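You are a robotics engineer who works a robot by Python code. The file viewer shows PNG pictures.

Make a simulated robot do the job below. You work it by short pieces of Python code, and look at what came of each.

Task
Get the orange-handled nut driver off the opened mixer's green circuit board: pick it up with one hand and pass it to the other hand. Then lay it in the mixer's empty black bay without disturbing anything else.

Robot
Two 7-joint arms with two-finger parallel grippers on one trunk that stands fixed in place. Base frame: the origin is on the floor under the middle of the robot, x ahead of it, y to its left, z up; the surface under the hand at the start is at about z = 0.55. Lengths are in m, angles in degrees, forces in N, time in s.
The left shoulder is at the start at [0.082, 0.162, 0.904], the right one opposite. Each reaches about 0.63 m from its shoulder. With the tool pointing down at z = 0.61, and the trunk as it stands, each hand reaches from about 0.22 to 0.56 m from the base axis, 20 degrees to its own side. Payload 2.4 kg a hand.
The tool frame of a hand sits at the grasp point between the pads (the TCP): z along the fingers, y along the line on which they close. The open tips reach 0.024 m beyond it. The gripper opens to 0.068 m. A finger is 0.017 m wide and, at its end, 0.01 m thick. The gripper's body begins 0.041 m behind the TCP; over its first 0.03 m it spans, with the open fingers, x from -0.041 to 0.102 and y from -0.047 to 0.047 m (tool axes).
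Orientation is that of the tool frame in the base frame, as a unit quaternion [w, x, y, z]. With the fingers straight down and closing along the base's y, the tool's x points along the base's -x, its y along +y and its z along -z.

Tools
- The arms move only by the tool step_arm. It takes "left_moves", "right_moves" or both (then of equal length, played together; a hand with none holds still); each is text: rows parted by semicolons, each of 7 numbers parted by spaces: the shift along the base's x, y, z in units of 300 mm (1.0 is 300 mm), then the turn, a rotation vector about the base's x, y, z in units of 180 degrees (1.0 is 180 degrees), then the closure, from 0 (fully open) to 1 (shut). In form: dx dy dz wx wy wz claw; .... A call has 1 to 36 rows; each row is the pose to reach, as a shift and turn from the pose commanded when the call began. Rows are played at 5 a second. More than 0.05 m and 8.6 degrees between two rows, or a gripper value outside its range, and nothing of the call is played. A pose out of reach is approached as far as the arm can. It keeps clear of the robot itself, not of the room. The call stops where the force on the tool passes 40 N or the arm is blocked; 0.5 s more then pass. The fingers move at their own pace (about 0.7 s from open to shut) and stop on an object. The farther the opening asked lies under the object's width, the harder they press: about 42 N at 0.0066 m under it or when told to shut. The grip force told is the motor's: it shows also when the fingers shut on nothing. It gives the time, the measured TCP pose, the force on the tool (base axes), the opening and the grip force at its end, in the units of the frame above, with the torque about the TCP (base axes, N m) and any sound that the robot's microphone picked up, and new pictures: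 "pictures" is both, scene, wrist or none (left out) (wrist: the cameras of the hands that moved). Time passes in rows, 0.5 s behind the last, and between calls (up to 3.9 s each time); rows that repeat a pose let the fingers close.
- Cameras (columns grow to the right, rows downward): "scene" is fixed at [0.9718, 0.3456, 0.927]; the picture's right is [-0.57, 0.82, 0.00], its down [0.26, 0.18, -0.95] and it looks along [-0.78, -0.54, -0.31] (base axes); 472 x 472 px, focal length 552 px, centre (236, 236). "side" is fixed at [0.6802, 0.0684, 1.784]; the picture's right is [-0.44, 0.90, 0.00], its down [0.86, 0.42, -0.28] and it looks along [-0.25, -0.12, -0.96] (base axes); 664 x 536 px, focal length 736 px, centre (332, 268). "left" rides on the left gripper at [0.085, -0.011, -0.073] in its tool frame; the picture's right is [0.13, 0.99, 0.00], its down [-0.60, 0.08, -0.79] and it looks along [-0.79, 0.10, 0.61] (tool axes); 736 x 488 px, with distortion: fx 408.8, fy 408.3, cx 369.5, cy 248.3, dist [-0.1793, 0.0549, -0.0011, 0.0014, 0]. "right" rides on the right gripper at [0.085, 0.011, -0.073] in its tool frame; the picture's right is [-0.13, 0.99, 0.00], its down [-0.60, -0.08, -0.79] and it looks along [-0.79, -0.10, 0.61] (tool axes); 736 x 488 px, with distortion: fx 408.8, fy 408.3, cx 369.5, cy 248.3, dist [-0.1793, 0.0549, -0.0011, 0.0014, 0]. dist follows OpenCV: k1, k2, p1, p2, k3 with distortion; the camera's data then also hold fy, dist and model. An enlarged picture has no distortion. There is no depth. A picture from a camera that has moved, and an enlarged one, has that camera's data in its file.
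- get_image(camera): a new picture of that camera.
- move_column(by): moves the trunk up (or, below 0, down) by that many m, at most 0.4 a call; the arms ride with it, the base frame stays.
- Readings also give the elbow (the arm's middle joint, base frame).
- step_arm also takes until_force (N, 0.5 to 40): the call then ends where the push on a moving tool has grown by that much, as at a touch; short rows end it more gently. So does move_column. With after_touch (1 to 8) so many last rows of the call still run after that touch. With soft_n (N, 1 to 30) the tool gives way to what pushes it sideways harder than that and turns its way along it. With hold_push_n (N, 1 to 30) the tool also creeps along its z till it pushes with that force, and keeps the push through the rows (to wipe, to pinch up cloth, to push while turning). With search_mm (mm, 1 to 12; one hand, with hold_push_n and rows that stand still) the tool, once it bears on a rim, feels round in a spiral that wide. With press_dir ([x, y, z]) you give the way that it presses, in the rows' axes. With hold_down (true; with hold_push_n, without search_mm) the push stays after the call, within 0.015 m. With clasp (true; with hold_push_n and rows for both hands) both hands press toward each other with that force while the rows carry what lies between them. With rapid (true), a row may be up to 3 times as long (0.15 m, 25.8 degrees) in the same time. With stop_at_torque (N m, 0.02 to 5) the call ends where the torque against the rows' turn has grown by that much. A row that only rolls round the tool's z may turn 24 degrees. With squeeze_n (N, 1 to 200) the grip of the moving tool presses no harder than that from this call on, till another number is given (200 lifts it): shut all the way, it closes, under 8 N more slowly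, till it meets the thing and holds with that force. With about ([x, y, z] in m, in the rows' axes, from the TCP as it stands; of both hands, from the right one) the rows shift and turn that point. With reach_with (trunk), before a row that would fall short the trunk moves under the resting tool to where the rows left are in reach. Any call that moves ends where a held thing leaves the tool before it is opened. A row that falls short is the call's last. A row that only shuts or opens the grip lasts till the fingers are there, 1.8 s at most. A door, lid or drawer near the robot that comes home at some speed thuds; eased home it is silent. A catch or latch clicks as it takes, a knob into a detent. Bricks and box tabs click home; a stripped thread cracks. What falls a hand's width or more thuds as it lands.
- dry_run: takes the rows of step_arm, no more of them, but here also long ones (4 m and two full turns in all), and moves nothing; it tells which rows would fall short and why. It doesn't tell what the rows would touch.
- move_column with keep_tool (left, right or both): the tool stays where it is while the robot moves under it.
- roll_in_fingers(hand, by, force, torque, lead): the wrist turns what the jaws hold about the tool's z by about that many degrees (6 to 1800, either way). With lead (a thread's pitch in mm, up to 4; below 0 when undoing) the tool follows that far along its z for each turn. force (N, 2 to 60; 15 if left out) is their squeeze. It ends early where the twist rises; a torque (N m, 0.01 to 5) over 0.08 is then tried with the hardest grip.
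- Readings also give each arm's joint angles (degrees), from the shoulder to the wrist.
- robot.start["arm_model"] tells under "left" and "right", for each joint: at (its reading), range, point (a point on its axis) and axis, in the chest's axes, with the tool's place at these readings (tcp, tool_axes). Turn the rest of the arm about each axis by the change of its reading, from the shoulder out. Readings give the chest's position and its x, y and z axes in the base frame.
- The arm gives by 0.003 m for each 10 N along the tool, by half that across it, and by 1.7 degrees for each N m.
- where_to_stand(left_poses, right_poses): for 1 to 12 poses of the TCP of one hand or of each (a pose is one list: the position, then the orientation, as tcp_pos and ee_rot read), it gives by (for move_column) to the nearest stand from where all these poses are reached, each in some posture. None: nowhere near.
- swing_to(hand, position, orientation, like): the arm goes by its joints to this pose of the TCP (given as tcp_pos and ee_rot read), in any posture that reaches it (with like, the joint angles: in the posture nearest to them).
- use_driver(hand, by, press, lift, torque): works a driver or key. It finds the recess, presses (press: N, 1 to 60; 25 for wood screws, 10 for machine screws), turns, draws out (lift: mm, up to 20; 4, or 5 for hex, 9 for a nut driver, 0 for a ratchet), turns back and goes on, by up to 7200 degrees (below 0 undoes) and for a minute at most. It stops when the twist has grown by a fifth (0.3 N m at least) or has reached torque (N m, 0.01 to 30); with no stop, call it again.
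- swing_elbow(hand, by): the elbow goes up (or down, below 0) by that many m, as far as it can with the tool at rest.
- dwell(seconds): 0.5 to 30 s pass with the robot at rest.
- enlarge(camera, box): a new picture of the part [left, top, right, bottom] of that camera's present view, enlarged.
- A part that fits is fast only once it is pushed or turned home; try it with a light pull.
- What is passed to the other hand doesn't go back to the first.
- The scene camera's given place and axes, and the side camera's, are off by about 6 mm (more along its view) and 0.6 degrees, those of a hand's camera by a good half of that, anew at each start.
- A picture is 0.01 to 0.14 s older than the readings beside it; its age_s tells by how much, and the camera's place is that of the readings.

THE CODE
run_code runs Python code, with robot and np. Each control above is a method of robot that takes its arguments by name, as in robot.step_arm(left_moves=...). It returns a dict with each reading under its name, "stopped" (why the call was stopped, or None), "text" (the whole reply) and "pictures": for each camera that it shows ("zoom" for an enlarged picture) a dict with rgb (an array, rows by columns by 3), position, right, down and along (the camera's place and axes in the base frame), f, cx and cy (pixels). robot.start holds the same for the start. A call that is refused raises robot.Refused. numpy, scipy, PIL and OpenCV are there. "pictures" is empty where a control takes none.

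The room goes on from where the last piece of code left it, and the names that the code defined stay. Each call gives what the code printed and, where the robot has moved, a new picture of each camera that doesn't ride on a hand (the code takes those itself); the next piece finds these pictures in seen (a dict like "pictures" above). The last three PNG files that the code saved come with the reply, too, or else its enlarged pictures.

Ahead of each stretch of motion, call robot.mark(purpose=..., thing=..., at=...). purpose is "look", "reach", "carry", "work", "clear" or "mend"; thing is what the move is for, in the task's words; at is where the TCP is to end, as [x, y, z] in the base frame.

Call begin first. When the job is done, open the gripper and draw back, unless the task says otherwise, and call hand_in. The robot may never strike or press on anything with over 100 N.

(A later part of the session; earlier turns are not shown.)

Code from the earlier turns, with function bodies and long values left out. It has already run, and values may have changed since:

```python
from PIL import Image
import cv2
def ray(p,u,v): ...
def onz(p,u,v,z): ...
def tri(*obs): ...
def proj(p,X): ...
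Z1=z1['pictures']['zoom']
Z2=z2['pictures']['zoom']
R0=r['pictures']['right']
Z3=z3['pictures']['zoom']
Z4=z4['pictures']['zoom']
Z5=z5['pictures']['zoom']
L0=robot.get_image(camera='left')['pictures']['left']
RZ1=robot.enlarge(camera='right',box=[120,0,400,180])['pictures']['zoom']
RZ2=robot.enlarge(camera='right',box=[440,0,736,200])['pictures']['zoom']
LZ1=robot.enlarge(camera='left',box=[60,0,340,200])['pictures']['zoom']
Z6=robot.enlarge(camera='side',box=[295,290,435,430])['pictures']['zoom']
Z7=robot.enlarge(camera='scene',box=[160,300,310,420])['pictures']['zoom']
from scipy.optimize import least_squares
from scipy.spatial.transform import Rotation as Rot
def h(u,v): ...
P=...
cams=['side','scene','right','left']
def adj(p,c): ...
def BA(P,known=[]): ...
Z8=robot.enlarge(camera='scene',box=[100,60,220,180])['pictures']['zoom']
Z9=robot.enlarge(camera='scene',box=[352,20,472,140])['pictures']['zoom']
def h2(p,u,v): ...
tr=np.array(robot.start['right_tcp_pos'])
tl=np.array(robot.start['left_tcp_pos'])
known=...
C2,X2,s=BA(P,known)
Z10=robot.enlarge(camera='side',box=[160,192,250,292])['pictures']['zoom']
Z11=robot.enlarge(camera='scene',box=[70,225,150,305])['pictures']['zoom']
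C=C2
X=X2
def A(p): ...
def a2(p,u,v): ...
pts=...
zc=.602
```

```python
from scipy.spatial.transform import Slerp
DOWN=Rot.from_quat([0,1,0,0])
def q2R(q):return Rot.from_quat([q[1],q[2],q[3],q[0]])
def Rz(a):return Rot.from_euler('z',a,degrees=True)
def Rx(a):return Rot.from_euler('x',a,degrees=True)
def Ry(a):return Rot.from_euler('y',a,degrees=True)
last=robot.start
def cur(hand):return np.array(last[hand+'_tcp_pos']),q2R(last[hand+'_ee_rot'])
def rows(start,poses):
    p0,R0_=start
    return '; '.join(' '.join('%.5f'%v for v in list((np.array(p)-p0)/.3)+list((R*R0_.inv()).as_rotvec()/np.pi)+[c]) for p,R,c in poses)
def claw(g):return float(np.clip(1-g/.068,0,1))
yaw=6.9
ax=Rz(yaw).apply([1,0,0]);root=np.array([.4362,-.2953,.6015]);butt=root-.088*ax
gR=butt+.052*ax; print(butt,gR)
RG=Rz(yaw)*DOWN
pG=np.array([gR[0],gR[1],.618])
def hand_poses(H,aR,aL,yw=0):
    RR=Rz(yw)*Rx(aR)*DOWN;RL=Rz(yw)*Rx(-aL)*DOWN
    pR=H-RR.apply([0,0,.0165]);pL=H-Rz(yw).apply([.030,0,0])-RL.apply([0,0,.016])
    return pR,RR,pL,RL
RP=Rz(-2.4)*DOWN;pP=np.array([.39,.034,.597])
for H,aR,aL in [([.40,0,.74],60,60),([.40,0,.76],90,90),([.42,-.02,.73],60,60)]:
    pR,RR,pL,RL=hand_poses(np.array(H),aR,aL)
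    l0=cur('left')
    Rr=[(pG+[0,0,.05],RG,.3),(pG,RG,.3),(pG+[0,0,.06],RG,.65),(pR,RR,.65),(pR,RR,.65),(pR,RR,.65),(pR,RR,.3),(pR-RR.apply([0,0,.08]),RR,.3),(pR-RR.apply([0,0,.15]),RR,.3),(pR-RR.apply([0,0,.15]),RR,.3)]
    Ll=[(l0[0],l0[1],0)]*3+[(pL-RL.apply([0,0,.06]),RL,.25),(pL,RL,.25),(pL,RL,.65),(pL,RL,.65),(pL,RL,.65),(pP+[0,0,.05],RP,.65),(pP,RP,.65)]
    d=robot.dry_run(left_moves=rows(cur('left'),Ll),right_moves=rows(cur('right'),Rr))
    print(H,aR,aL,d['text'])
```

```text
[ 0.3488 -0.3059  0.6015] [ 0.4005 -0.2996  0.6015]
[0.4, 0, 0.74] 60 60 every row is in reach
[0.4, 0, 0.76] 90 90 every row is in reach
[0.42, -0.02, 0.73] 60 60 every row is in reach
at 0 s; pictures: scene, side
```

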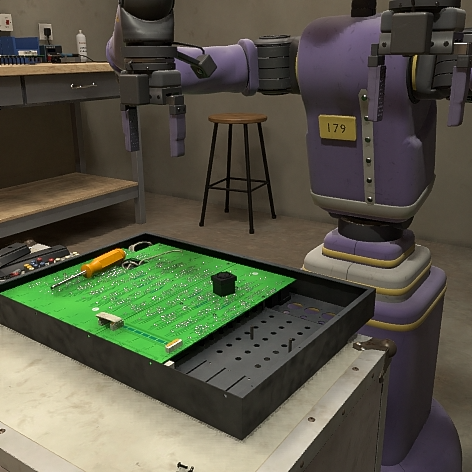

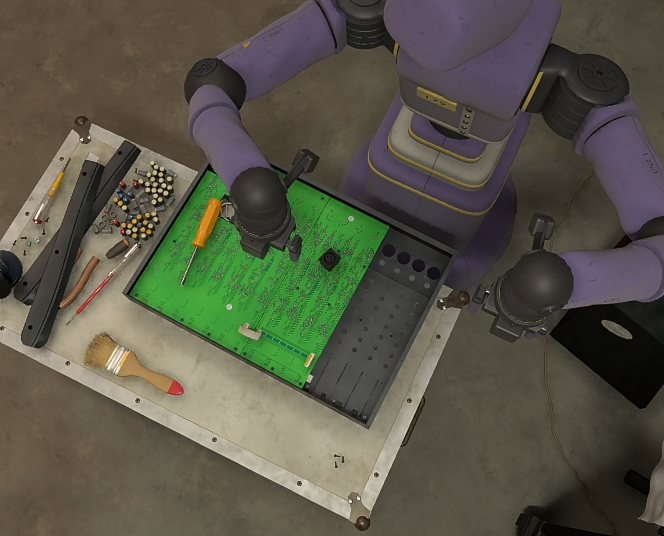

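```python
from math import comb
def ease(t):return .5-.5*np.cos(np.pi*np.clip(t,0,1))
def path(ctrl,Ra,Rb,ca,cb,n,rspan=(0,1),cspan=(0,1)):
    ctrl=[np.array(c,float) for c in ctrl];k=len(ctrl)-1;out=[]
    rv=(Rb*Ra.inv()).as_rotvec()
    for i in range(1,n+1):
        t=i/n;s=ease(t)
        p=sum(comb(k,j)*s**j*(1-s)**(k-j)*ctrl[j] for j in range(k+1))
        sr=ease((t-rspan[0])/(rspan[1]-rspan[0]));sc=np.clip((t-cspan[0])/(cspan[1]-cspan[0]),0,1)
        out.append((p,Rot.from_rotvec(rv*sr)*Ra,ca+(cb-ca)*sc))
    return out
def chk(start,ps):
    q=[start]+[(p,R) for p,R,c in ps]
    return max(np.linalg.norm(a[0]-b[0]) for a,b in zip(q,q[1:])),max(np.degrees((a[1]*b[1].inv()).magnitude()) for a,b in zip(q,q[1:]))
s0=cur('right');pre=pG+[0,0,.04]
ps=path([s0[0],[pre[0]+.005,pre[1]+.02,.77],pre+[0,0,.05],pre],s0[1],RG,0,claw(.048),13,rspan=(0,.8),cspan=(.3,.6))
print(chk(s0,ps))
robot.mark(purpose='reach',thing='orange-handled nut driver',at=pG.tolist())
last=robot.step_arm(right_moves=rows(s0,ps),pictures='wrist')
print(last['text'])
R1=last['pictures']['right'];R1['cam']='right'
im=R1['rgb'].copy()
for s_ in (0,.0105,.052,.062,.088,.158):
    for off in (-.0122,0,.0122):
        u,v=proj(A(R1),butt+s_*ax+off*Rz(yaw).apply([0,1,0]));cv2.circle(im,(int(round(u)),int(round(v))),2,(255,0,255),-1)
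Image.fromarray(im).resize((1472,976),Image.LANCZOS).save('a.png')
```

```text
(np.float64(0.03184398554474009), np.float64(1.0340872608342588))
clock: 3.7
left_tcp_pos: [0.405, 0.1819, 0.8808]
left_ee_rot: [-0.001, 0.0, 1.0, 0.001]
left_wrist_force: [-0.9, -0.3, -0.3]
left_ft_torque: [-0.02, -0.03, 0.02]
left_finger_gap: 0.068
left_finger_force: 0.0
left_joint angles: [116.5, 47.5, -72.2, 95.6, 101.4, -115.2, 51.9]
left_elbow: [0.2532, 0.3221, 0.9516]
right_tcp_pos: [0.3988, -0.3013, 0.6564]
right_ee_rot: [0.0, -0.059, 0.998, 0.002]
right_wrist_force: [0.1, -0.7, -0.7]
right_ft_torque: [-0.02, 0.01, 0.02]
right_finger_gap: 0.0482
right_finger_force: 0.1
right_joint angles: [80.9, 68.0, -77.6, 94.8, 80.4, -80.7, 19.8]
right_elbow: [0.1863, -0.3779, 0.8659]
right joints allow a turn about the tool's z of: [150.0, -190.0]
trunk travel left (down, up): [-0.122, 0.728]
chest position: [0.0675, -0.0003, 0.9098]
chest axes: [[0.966, 0.0002, -0.2586], [0.0, 1.0, 0.0007], [0.2586, -0.0006, 0.966]]
at 4 s; pictures: scene, side, a.png
```

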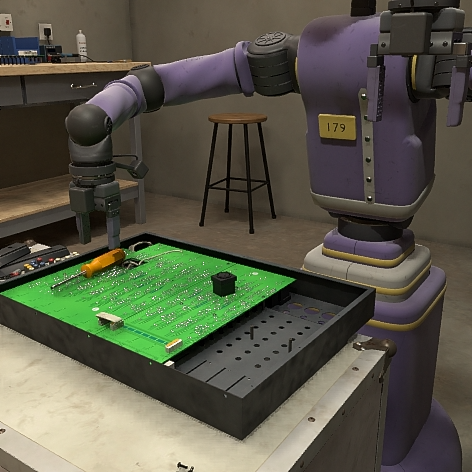

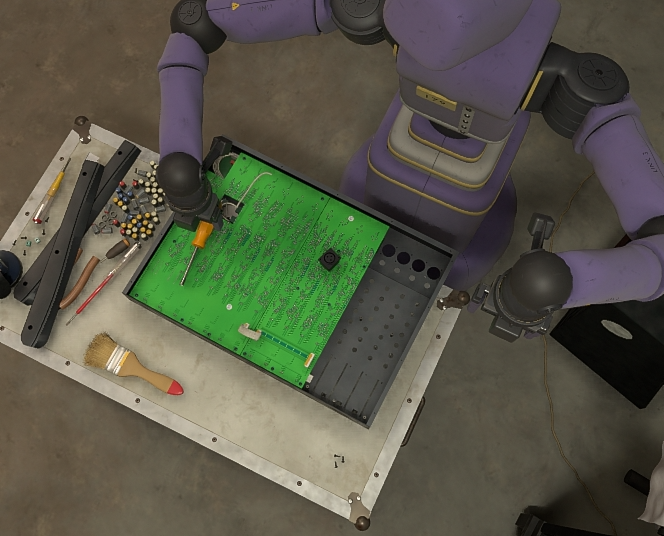

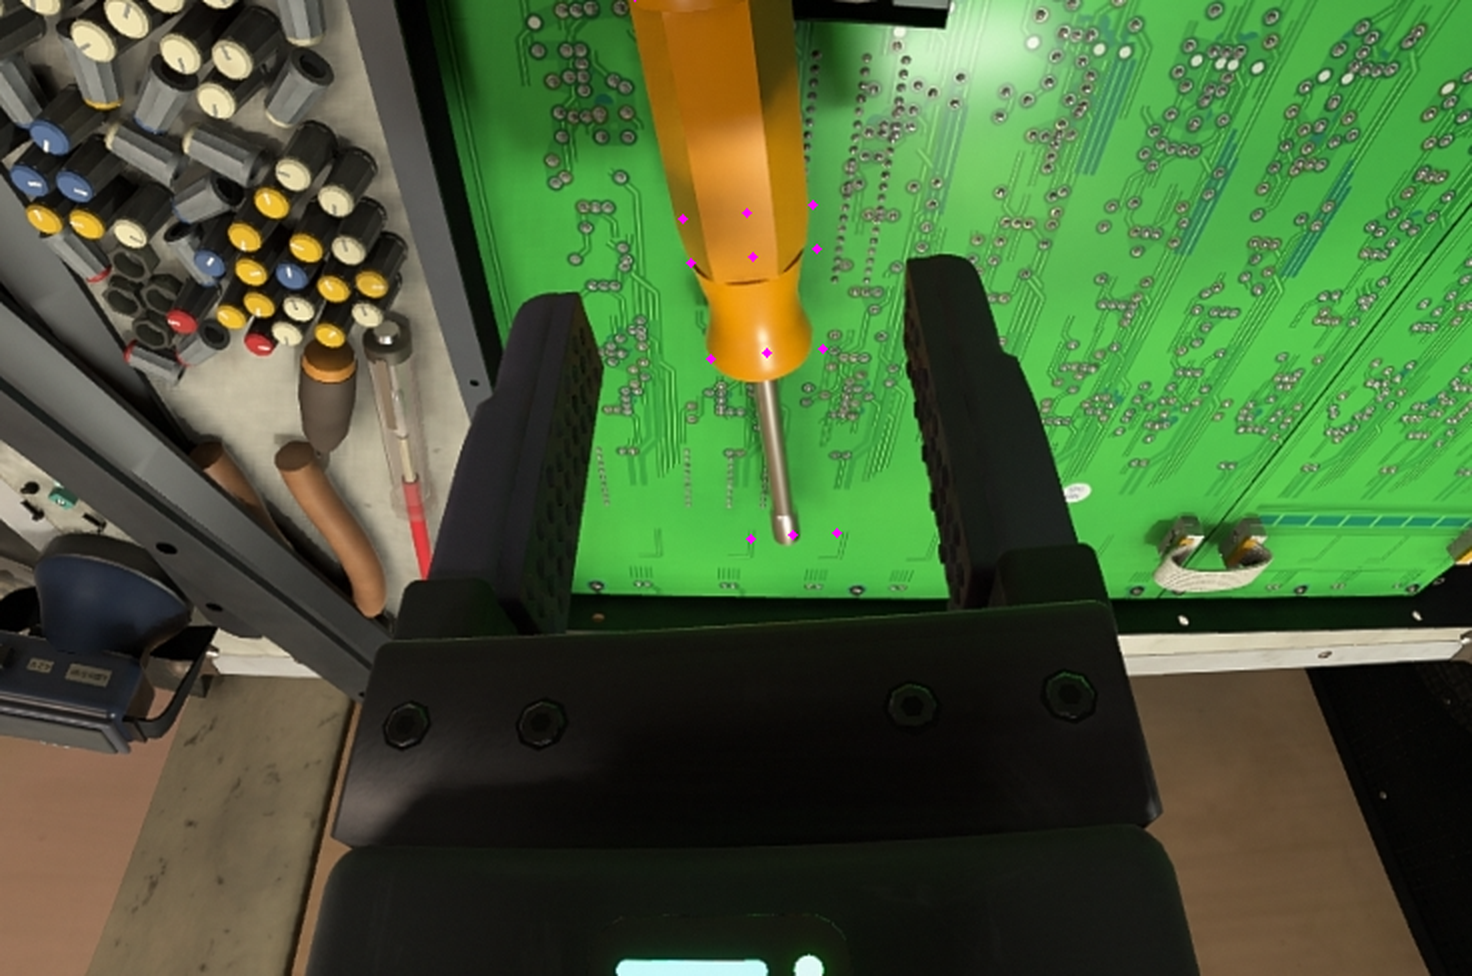

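```python
g=robot.get_image(camera='right');R2=g['pictures']['right'];R2['cam']='right'
print(g.keys(),R2['position'],R1['position'])
Z12=robot.enlarge(camera='scene',box=[55,200,145,290])['pictures']['zoom'];Z12['cam']='scene'
p,R=cur('right')
def overlay(pic,pts,scale=2,name='a.png'):
    im=np.array(Image.fromarray(pic['rgb']).resize((pic['rgb'].shape[1]*scale,pic['rgb'].shape[0]*scale),Image.LANCZOS))
    for q in pts:
        u,v=proj(A(pic),q);cv2.circle(im,(int(round((u+.5)*scale-.5)),int(round((v+.5)*scale-.5))),3,(255,0,255),-1)
    Image.fromarray(im).save(name)
def tips(p,R,g):return [p+R.apply([sx*.0085,sy*g/2,.024]) for sx in(-1,1) for sy in(-1,1)]
overlay(Z12,tips(p,R,.0482)+[root],name='a.png')
overlay(R2,tips(p,R,.0482)+[X['stick'],X['scr3'],[.409,-.2935,.6111],[.4108,-.3036,.6118],[.3708,-.2663,.59]],name='b.png')
```

```text
dict_keys(['stopped', 'text', 'taken', 'pictures']) [ 0.3128 -0.2996  0.7292] [ 0.3128 -0.2996  0.7292]
at 4 s; pictures: a.png, b.png
```

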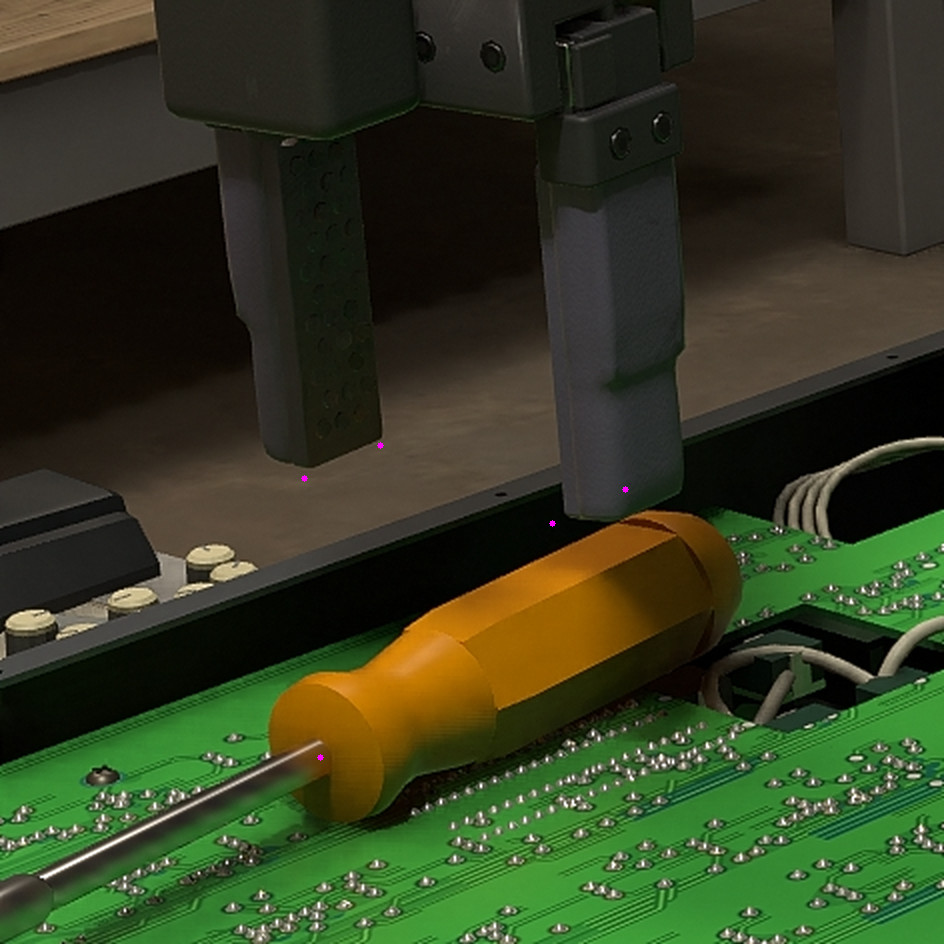

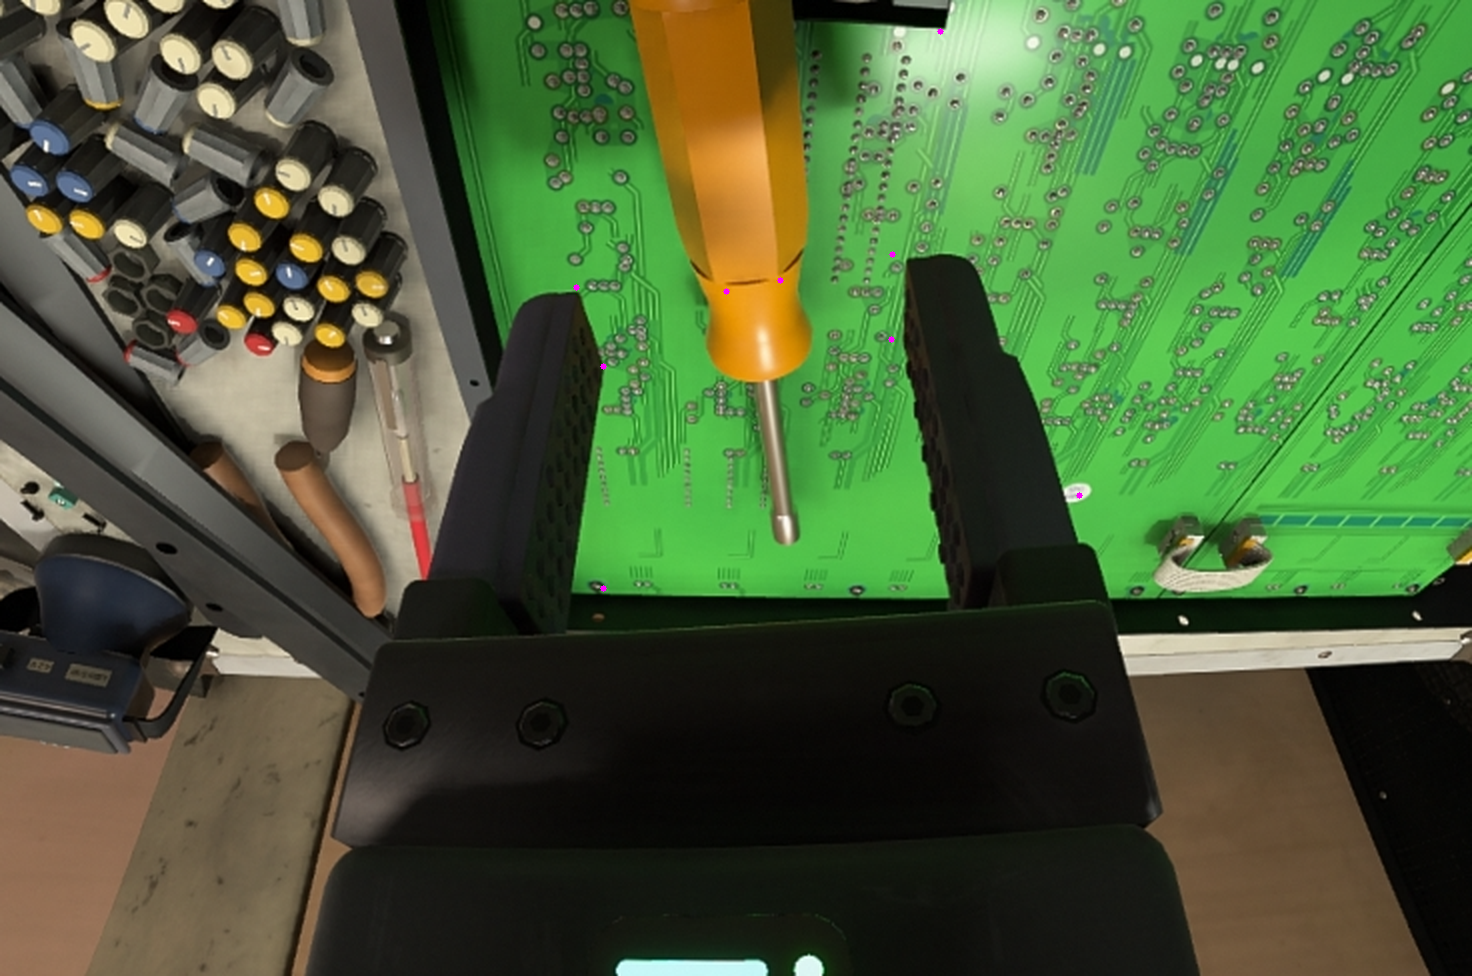

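```python
s0=cur('right');pG=np.array([.4005,-.3008,.6172])
ps=path([s0[0],pG],s0[1],RG,claw(.048),claw(.048),5)+[(pG,RG,claw(.048)),(pG,RG,1.0)]
last=robot.step_arm(right_moves=rows(s0,ps),squeeze_n=25,pictures='wrist')
print(last['text'])
R3=last['pictures']['right'];R3['cam']='right'
Image.fromarray(R3['rgb']).resize((1472,976),Image.LANCZOS).save('a.png')
Z13=robot.enlarge(camera='scene',box=[55,215,145,305])['pictures']['zoom'];Z13['cam']='scene'
overlay(Z13,[root],name='b.png')
```

```text
clock: 6.7
left_tcp_pos: [0.405, 0.182, 0.8806]
left_ee_rot: [-0.002, 0.0, 1.0, 0.001]
left_wrist_force: [0.3, 0.4, 0.0]
left_mean force: [-0.06, -0.08, 0.23]
left_ft_torque: [-0.01, 0.01, -0.02]
left_finger_gap: 0.068
left_finger_force: 0.1
left_joint angles: [116.6, 47.5, -72.2, 95.5, 101.4, -115.3, 51.9]
left_elbow: [0.2582, 0.3219, 0.9502]
right_tcp_pos: [0.4011, -0.299, 0.6199]
right_ee_rot: [-0.001, -0.063, 0.998, -0.003]
right_wrist_force: [-0.8, -0.2, 0.8]
right_mean force: [-0.03, 0.11, -0.07]
right_ft_torque: [0.0, -0.03, 0.0]
right_finger_gap: 0.0222
right_finger_force: 25.1
right_joint angles: [78.9, 65.1, -82.5, 90.6, 78.4, -74.1, 19.4]
right_elbow: [0.1932, -0.3699, 0.8538]
right joints allow a turn about the tool's z of: [150.0, -190.0]
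trunk travel left (down, up): [-0.122, 0.728]
chest position: [0.0681, -0.0006, 0.9082]
chest axes: [[0.9658, 0.0001, -0.2594], [0.0, 1.0, 0.0006], [0.2594, -0.0006, 0.9658]]
at 7 s; pictures: scene, side, a.png, b.png
```

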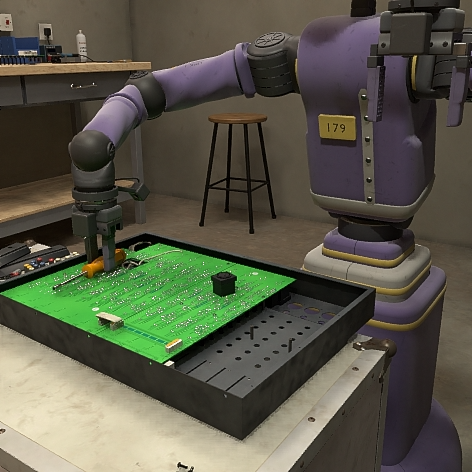

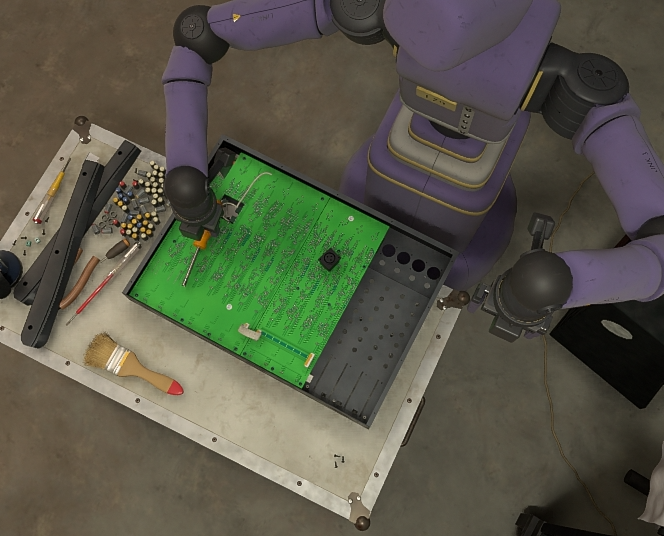

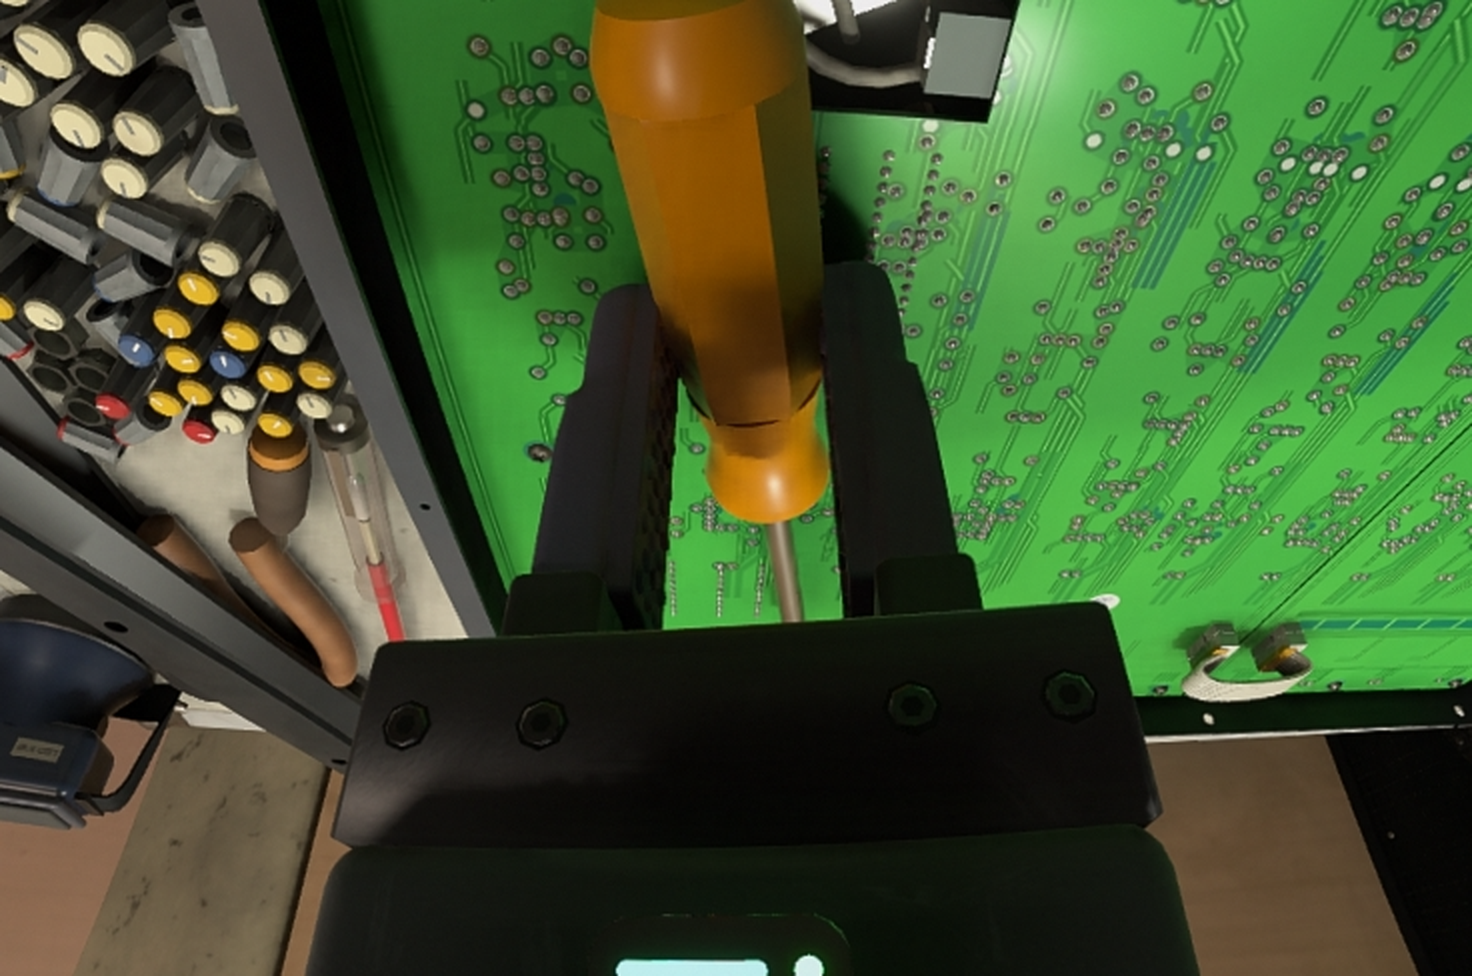

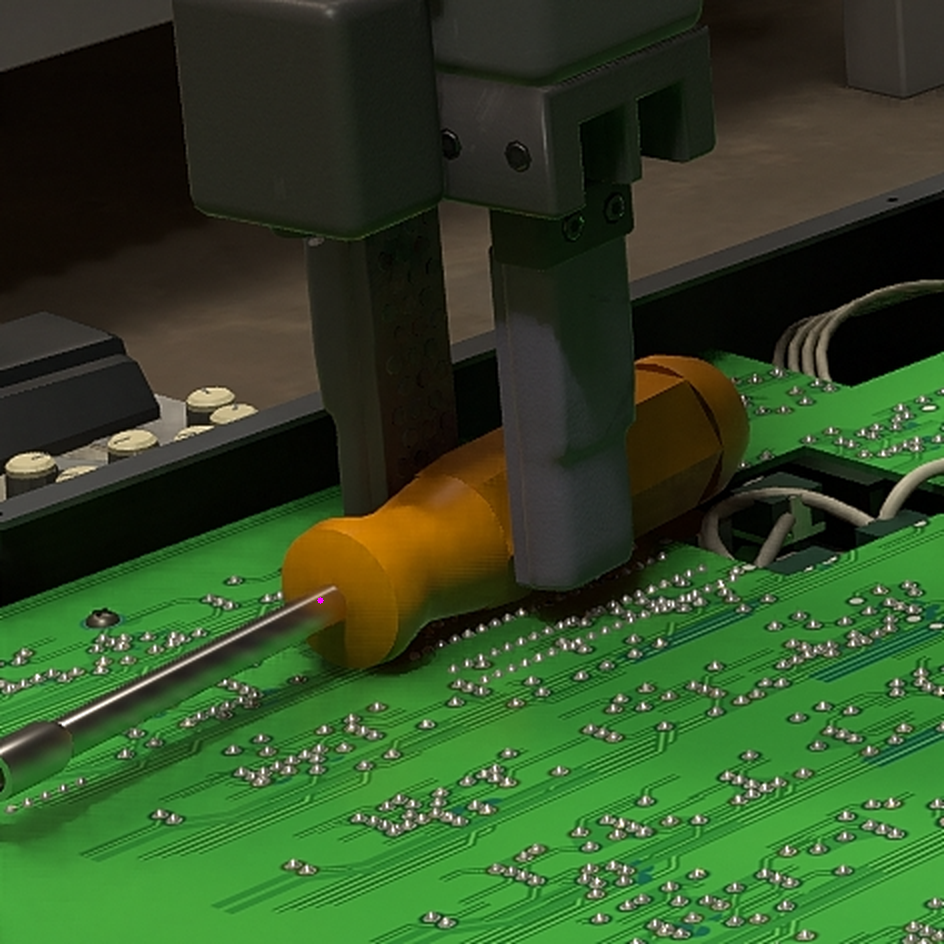

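```python
cmd={'right':(pre+(pG-s0[0]),RG*s0[1].inv()*RG),'left':cur('left')}
gp,gRot=cur('right')
H=np.array([.42,0,.725])
RR=Rx(60)*DOWN;RL=Rx(-60)*DOWN
pR=H-RR.apply([0,0,.0184]);pL=H-[.031,0,0]-RL.apply([0,0,.016])
preL=pL-RL.apply([0,0,.05])
n=20
p0=cmd['right'][0]
psR=path([p0,p0+[0,0,.12],[.415,-.16,.745],pR],cmd['right'][1],RR,1,1,n,rspan=(.2,.95))
l0=cmd['left'][0]
psL=path([l0,preL-RL.apply([0,0,.09]),preL],cmd['left'][1],RL,0,claw(.05),n,rspan=(0,.85),cspan=(.4,.6))
print(chk(cmd['right'],psR),chk(cmd['left'],psL))
a=dict(left_moves=rows(cmd['left'],psL),right_moves=rows(cmd['right'],psR))
d=robot.dry_run(**a);print(d['text'])
if 'every row is in reach' in d['text']:
    robot.mark(purpose='carry',thing='orange-handled nut driver',at=pR.tolist())
    last=robot.step_arm(pictures='wrist',**a)
    cmd={'right':(pR,RR),'left':(preL,RL)}
    print(last['text'],pR,preL)
    R4=last['pictures']['right'];R4['cam']='right';L4=last['pictures']['left'];L4['cam']='left'
    p,R=cur('right')
    axis=[p+R.apply([.0525-s_,0,.0184]) for s_ in (0,.0105,.0215,.062,.088,.158)]
    overlay(R4,axis,name='a.png');overlay(L4,axis+tips(*cur('left'),last['left_finger_gap']),name='b.png')
    u,v=proj(seen['scene'],H)
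    Z14=robot.enlarge(camera='scene',box=[int(u-95),int(v-90),int(u+75),int(v+80)])['pictures']['zoom'];Z14['cam']='scene'
    overlay(Z14,axis+tips(*cur('left'),last['left_finger_gap']),name='c.png')
```

```text
(np.float64(0.027981770233258266), np.float64(6.334493773917094)) (np.float64(0.013759423535437135), np.float64(5.546711281292114))
every row is in reach
clock: 11.9
left_tcp_pos: [0.3873, 0.0557, 0.7577]
left_ee_rot: [0.002, -0.002, 0.865, -0.502]
left_wrist_force: [0.4, -0.6, -0.5]
left_ft_torque: [0.01, -0.01, 0.02]
left_finger_gap: 0.0499
left_finger_force: 0.1
left_joint angles: [79.0, 58.3, -72.0, 110.2, 124.0, -48.5, 31.0]
left_elbow: [0.2187, 0.3556, 0.8463]
right_tcp_pos: [0.4185, -0.0156, 0.7361]
right_ee_rot: [0.001, -0.003, 0.867, 0.498]
right_wrist_force: [0.1, -0.4, -0.9]
right_ft_torque: [-0.04, -0.02, 0.0]
right_finger_gap: 0.0222
right_finger_force: 24.5
right_joint angles: [74.7, 44.0, -67.4, 97.9, 115.5, -51.6, 32.7]
right_elbow: [0.2496, -0.3077, 0.8217]
left joints allow a turn about the tool's z of: [210.0, -170.0]
right joints allow a turn about the tool's z of: [170.0, -210.0]
trunk travel left (down, up): [-0.122, 0.728]
chest position: [0.0682, -0.0002, 0.9074]
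chest axes: [[0.9655, -0.0001, -0.2604], [0.0, 1.0, -0.0003], [0.2604, 0.0003, 0.9655]] [ 0.42   -0.0159  0.7342] [0.389  0.0572 0.758 ]
at 12 s; pictures: scene, side, a.png, b.png, c.png
```

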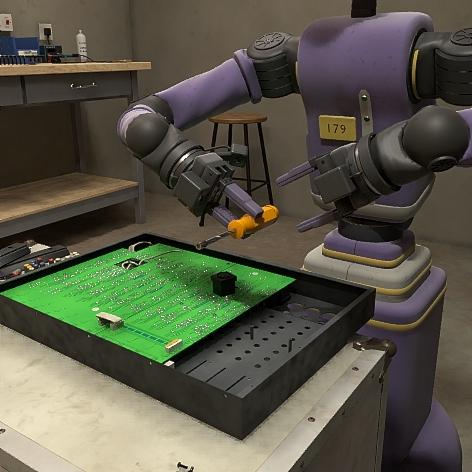

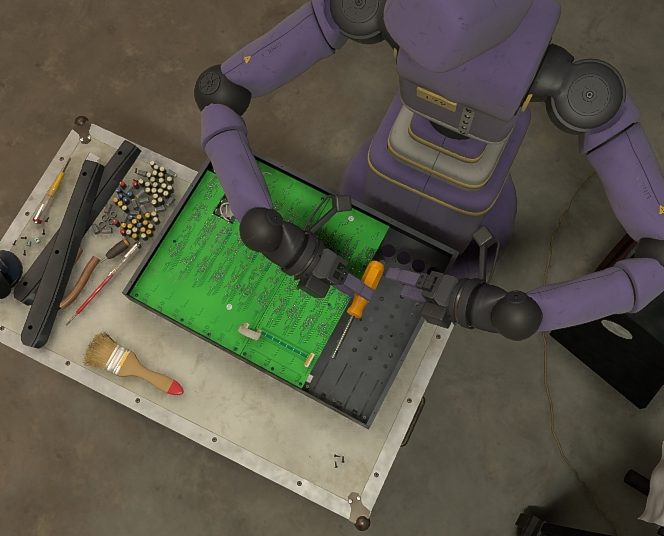

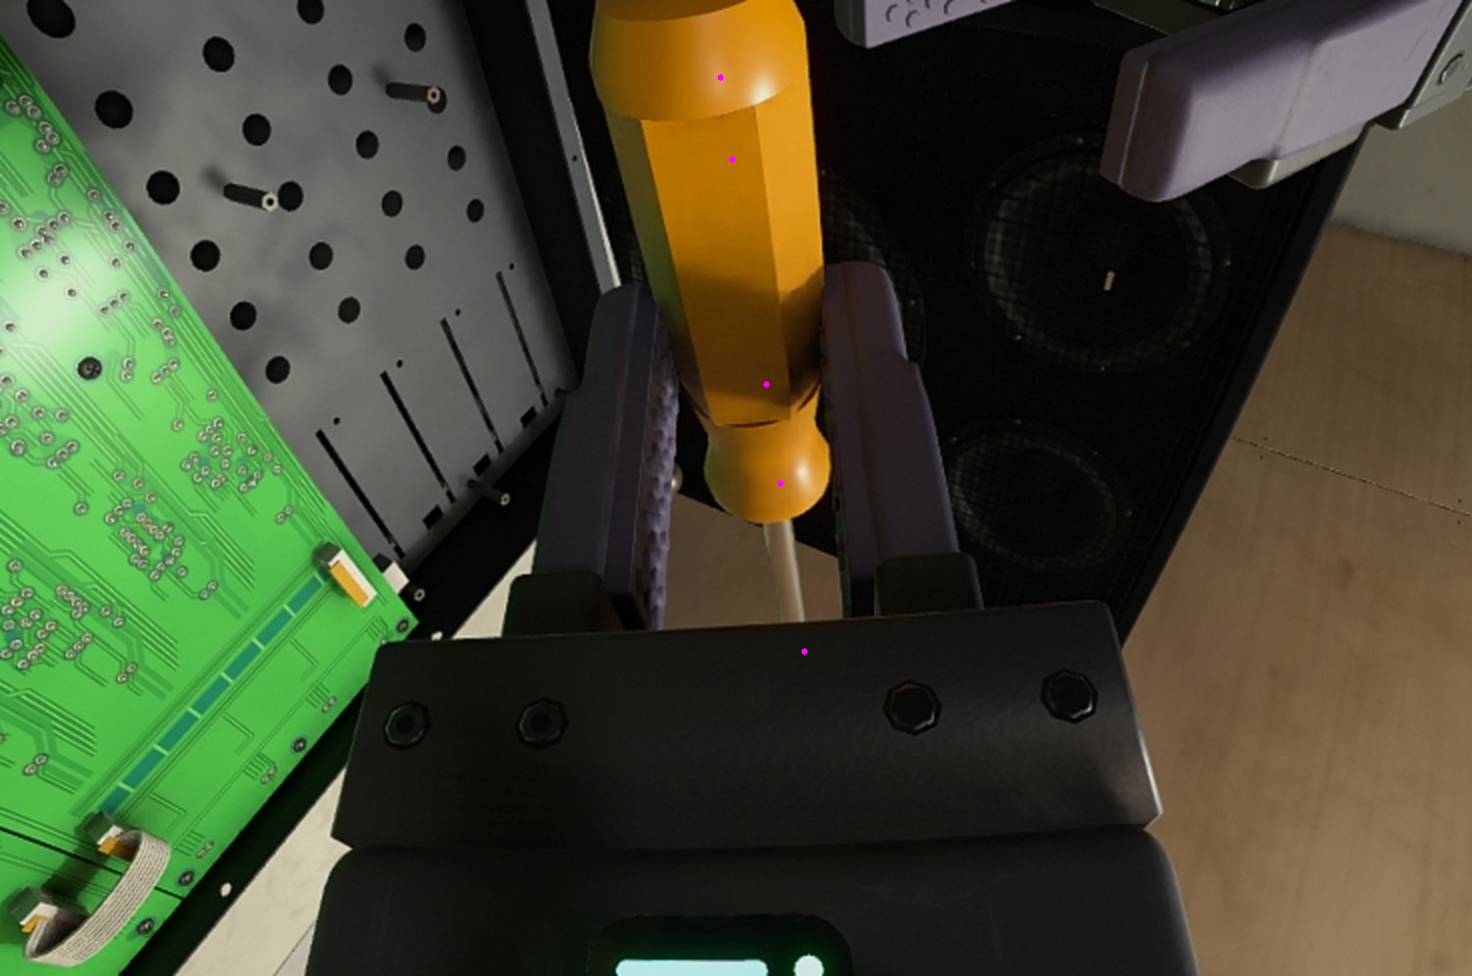

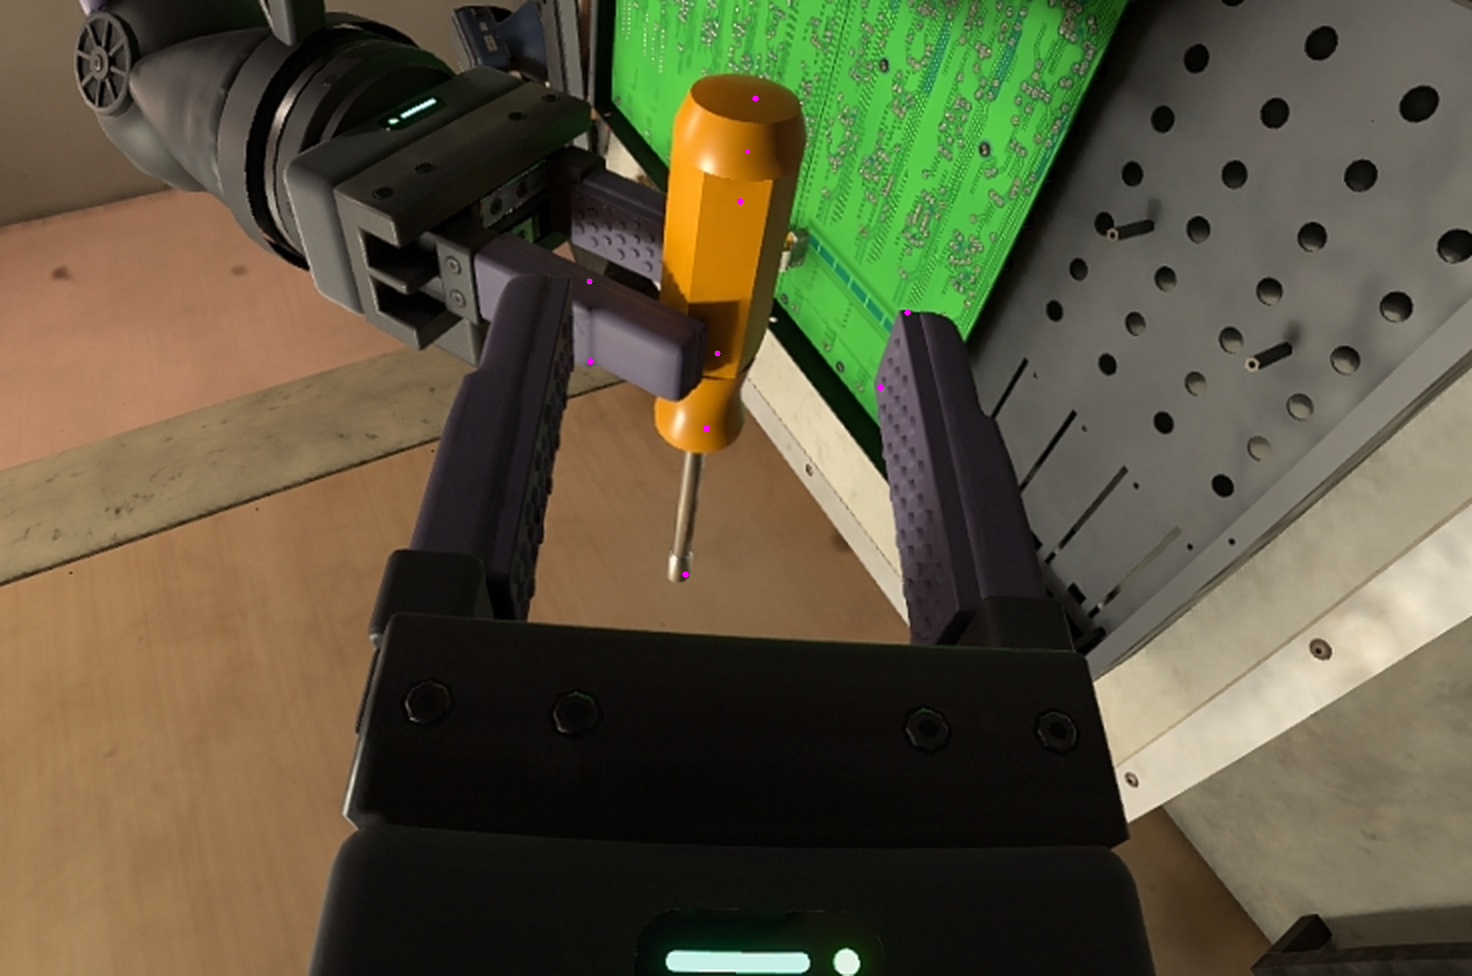

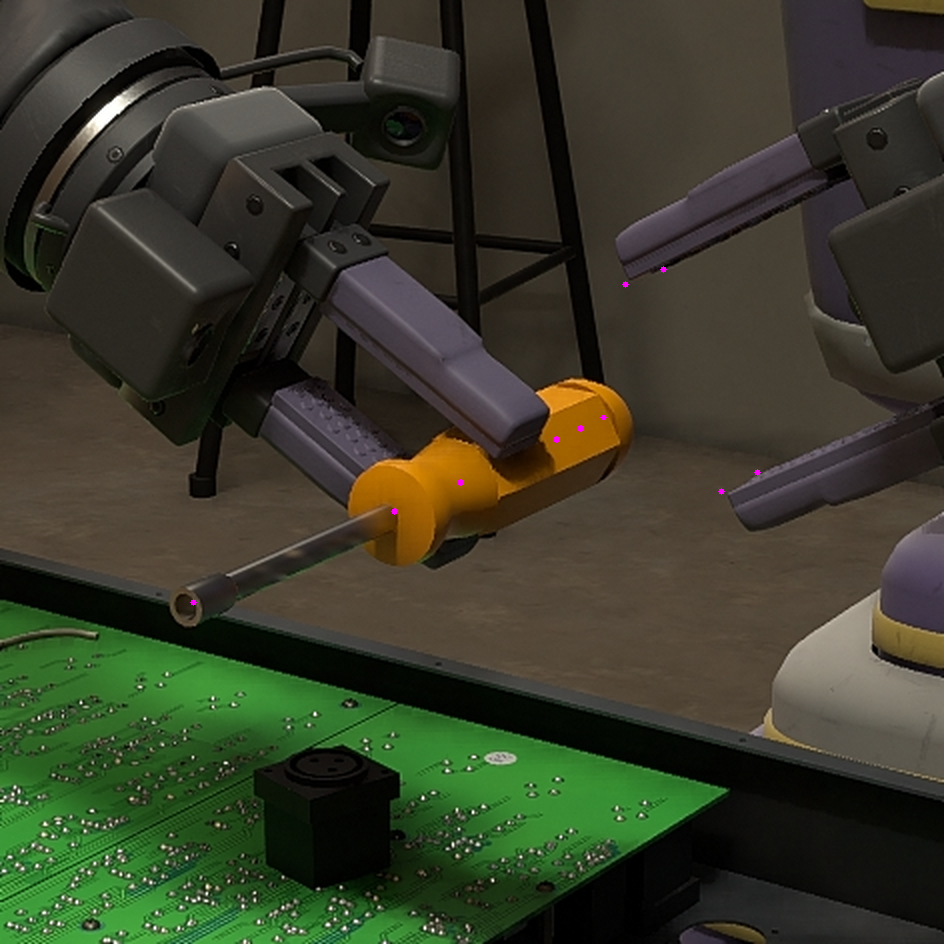

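```python
p,R=cur('right');tgt=p+R.apply([.031,0,.018])
lp,lR=cur('left')
want=tgt-RL.apply([0,0,.016])
pL=want+0.7*(cmd['left'][0]-lp)
print(tgt,want,pL)
ps=path([cmd['left'][0],pL],RL,RL,claw(.05),claw(.05),6)+[(pL,RL,claw(.05)),(pL,RL,1.0)]
d=robot.dry_run(left_moves=rows(cmd['left'],ps));print(d['text'])
if 'every row is in reach' in d['text']:
    robot.mark(purpose='reach',thing='orange-handled nut driver',at=want.tolist())
    last=robot.step_arm(left_moves=rows(cmd['left'],ps),squeeze_n=28,pictures='wrist')
    cmd['left']=(pL,RL)
    print(last['text'])
    L5=last['pictures']['left'];L5['cam']='left';overlay(L5,[],name='a.png')
    Z15=robot.enlarge(camera='scene',box=[185,150,315,280])['pictures']['zoom'];Z15['cam']='scene';overlay(Z15,[],name='b.png')
    R5=robot.get_image(camera='right')['pictures']['right'];R5['cam']='right';overlay(R5,[],scale=1,name='c.png')
```

```text
[ 0.3875 -0.0002  0.7269] [0.3875 0.0137 0.7349] [0.3887 0.0147 0.7351]
every row is in reach
clock: 14.9
left_tcp_pos: [0.3859, 0.0148, 0.7349]
left_ee_rot: [0.001, -0.002, 0.865, -0.501]
left_wrist_force: [-0.8, 0.9, 0.0]
left_mean force: [-0.2, -0.06, -0.19]
left_ft_torque: [-0.07, -0.04, -0.08]
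left_finger_gap: 0.024
left_finger_force: 24.4
left_joint angles: [78.2, 50.3, -75.9, 109.2, 115.8, -42.5, 36.6]
left_elbow: [0.2394, 0.3296, 0.8308]
right_tcp_pos: [0.4189, -0.016, 0.7363]
right_ee_rot: [0.001, -0.002, 0.867, 0.499]
right_wrist_force: [2.0, -1.1, 0.3]
right_mean force: [0.17, -0.03, -0.24]
right_ft_torque: [0.11, 0.05, 0.04]
right_finger_gap: 0.0222
right_finger_force: 24.7
right_joint angles: [74.7, 44.0, -67.4, 97.8, 115.6, -51.7, 32.7]
right_elbow: [0.2496, -0.3077, 0.8217]
left joints allow a turn about the tool's z of: [210.0, -170.0]
trunk travel left (down, up): [-0.122, 0.728]
chest position: [0.0683, -0.0004, 0.9073]
chest axes: [[0.9655, 0.0, -0.2605], [0.0, 1.0, 0.0], [0.2605, 0.0, 0.9655]]
at 15 s; pictures: scene, side, a.png, b.png, c.png
```

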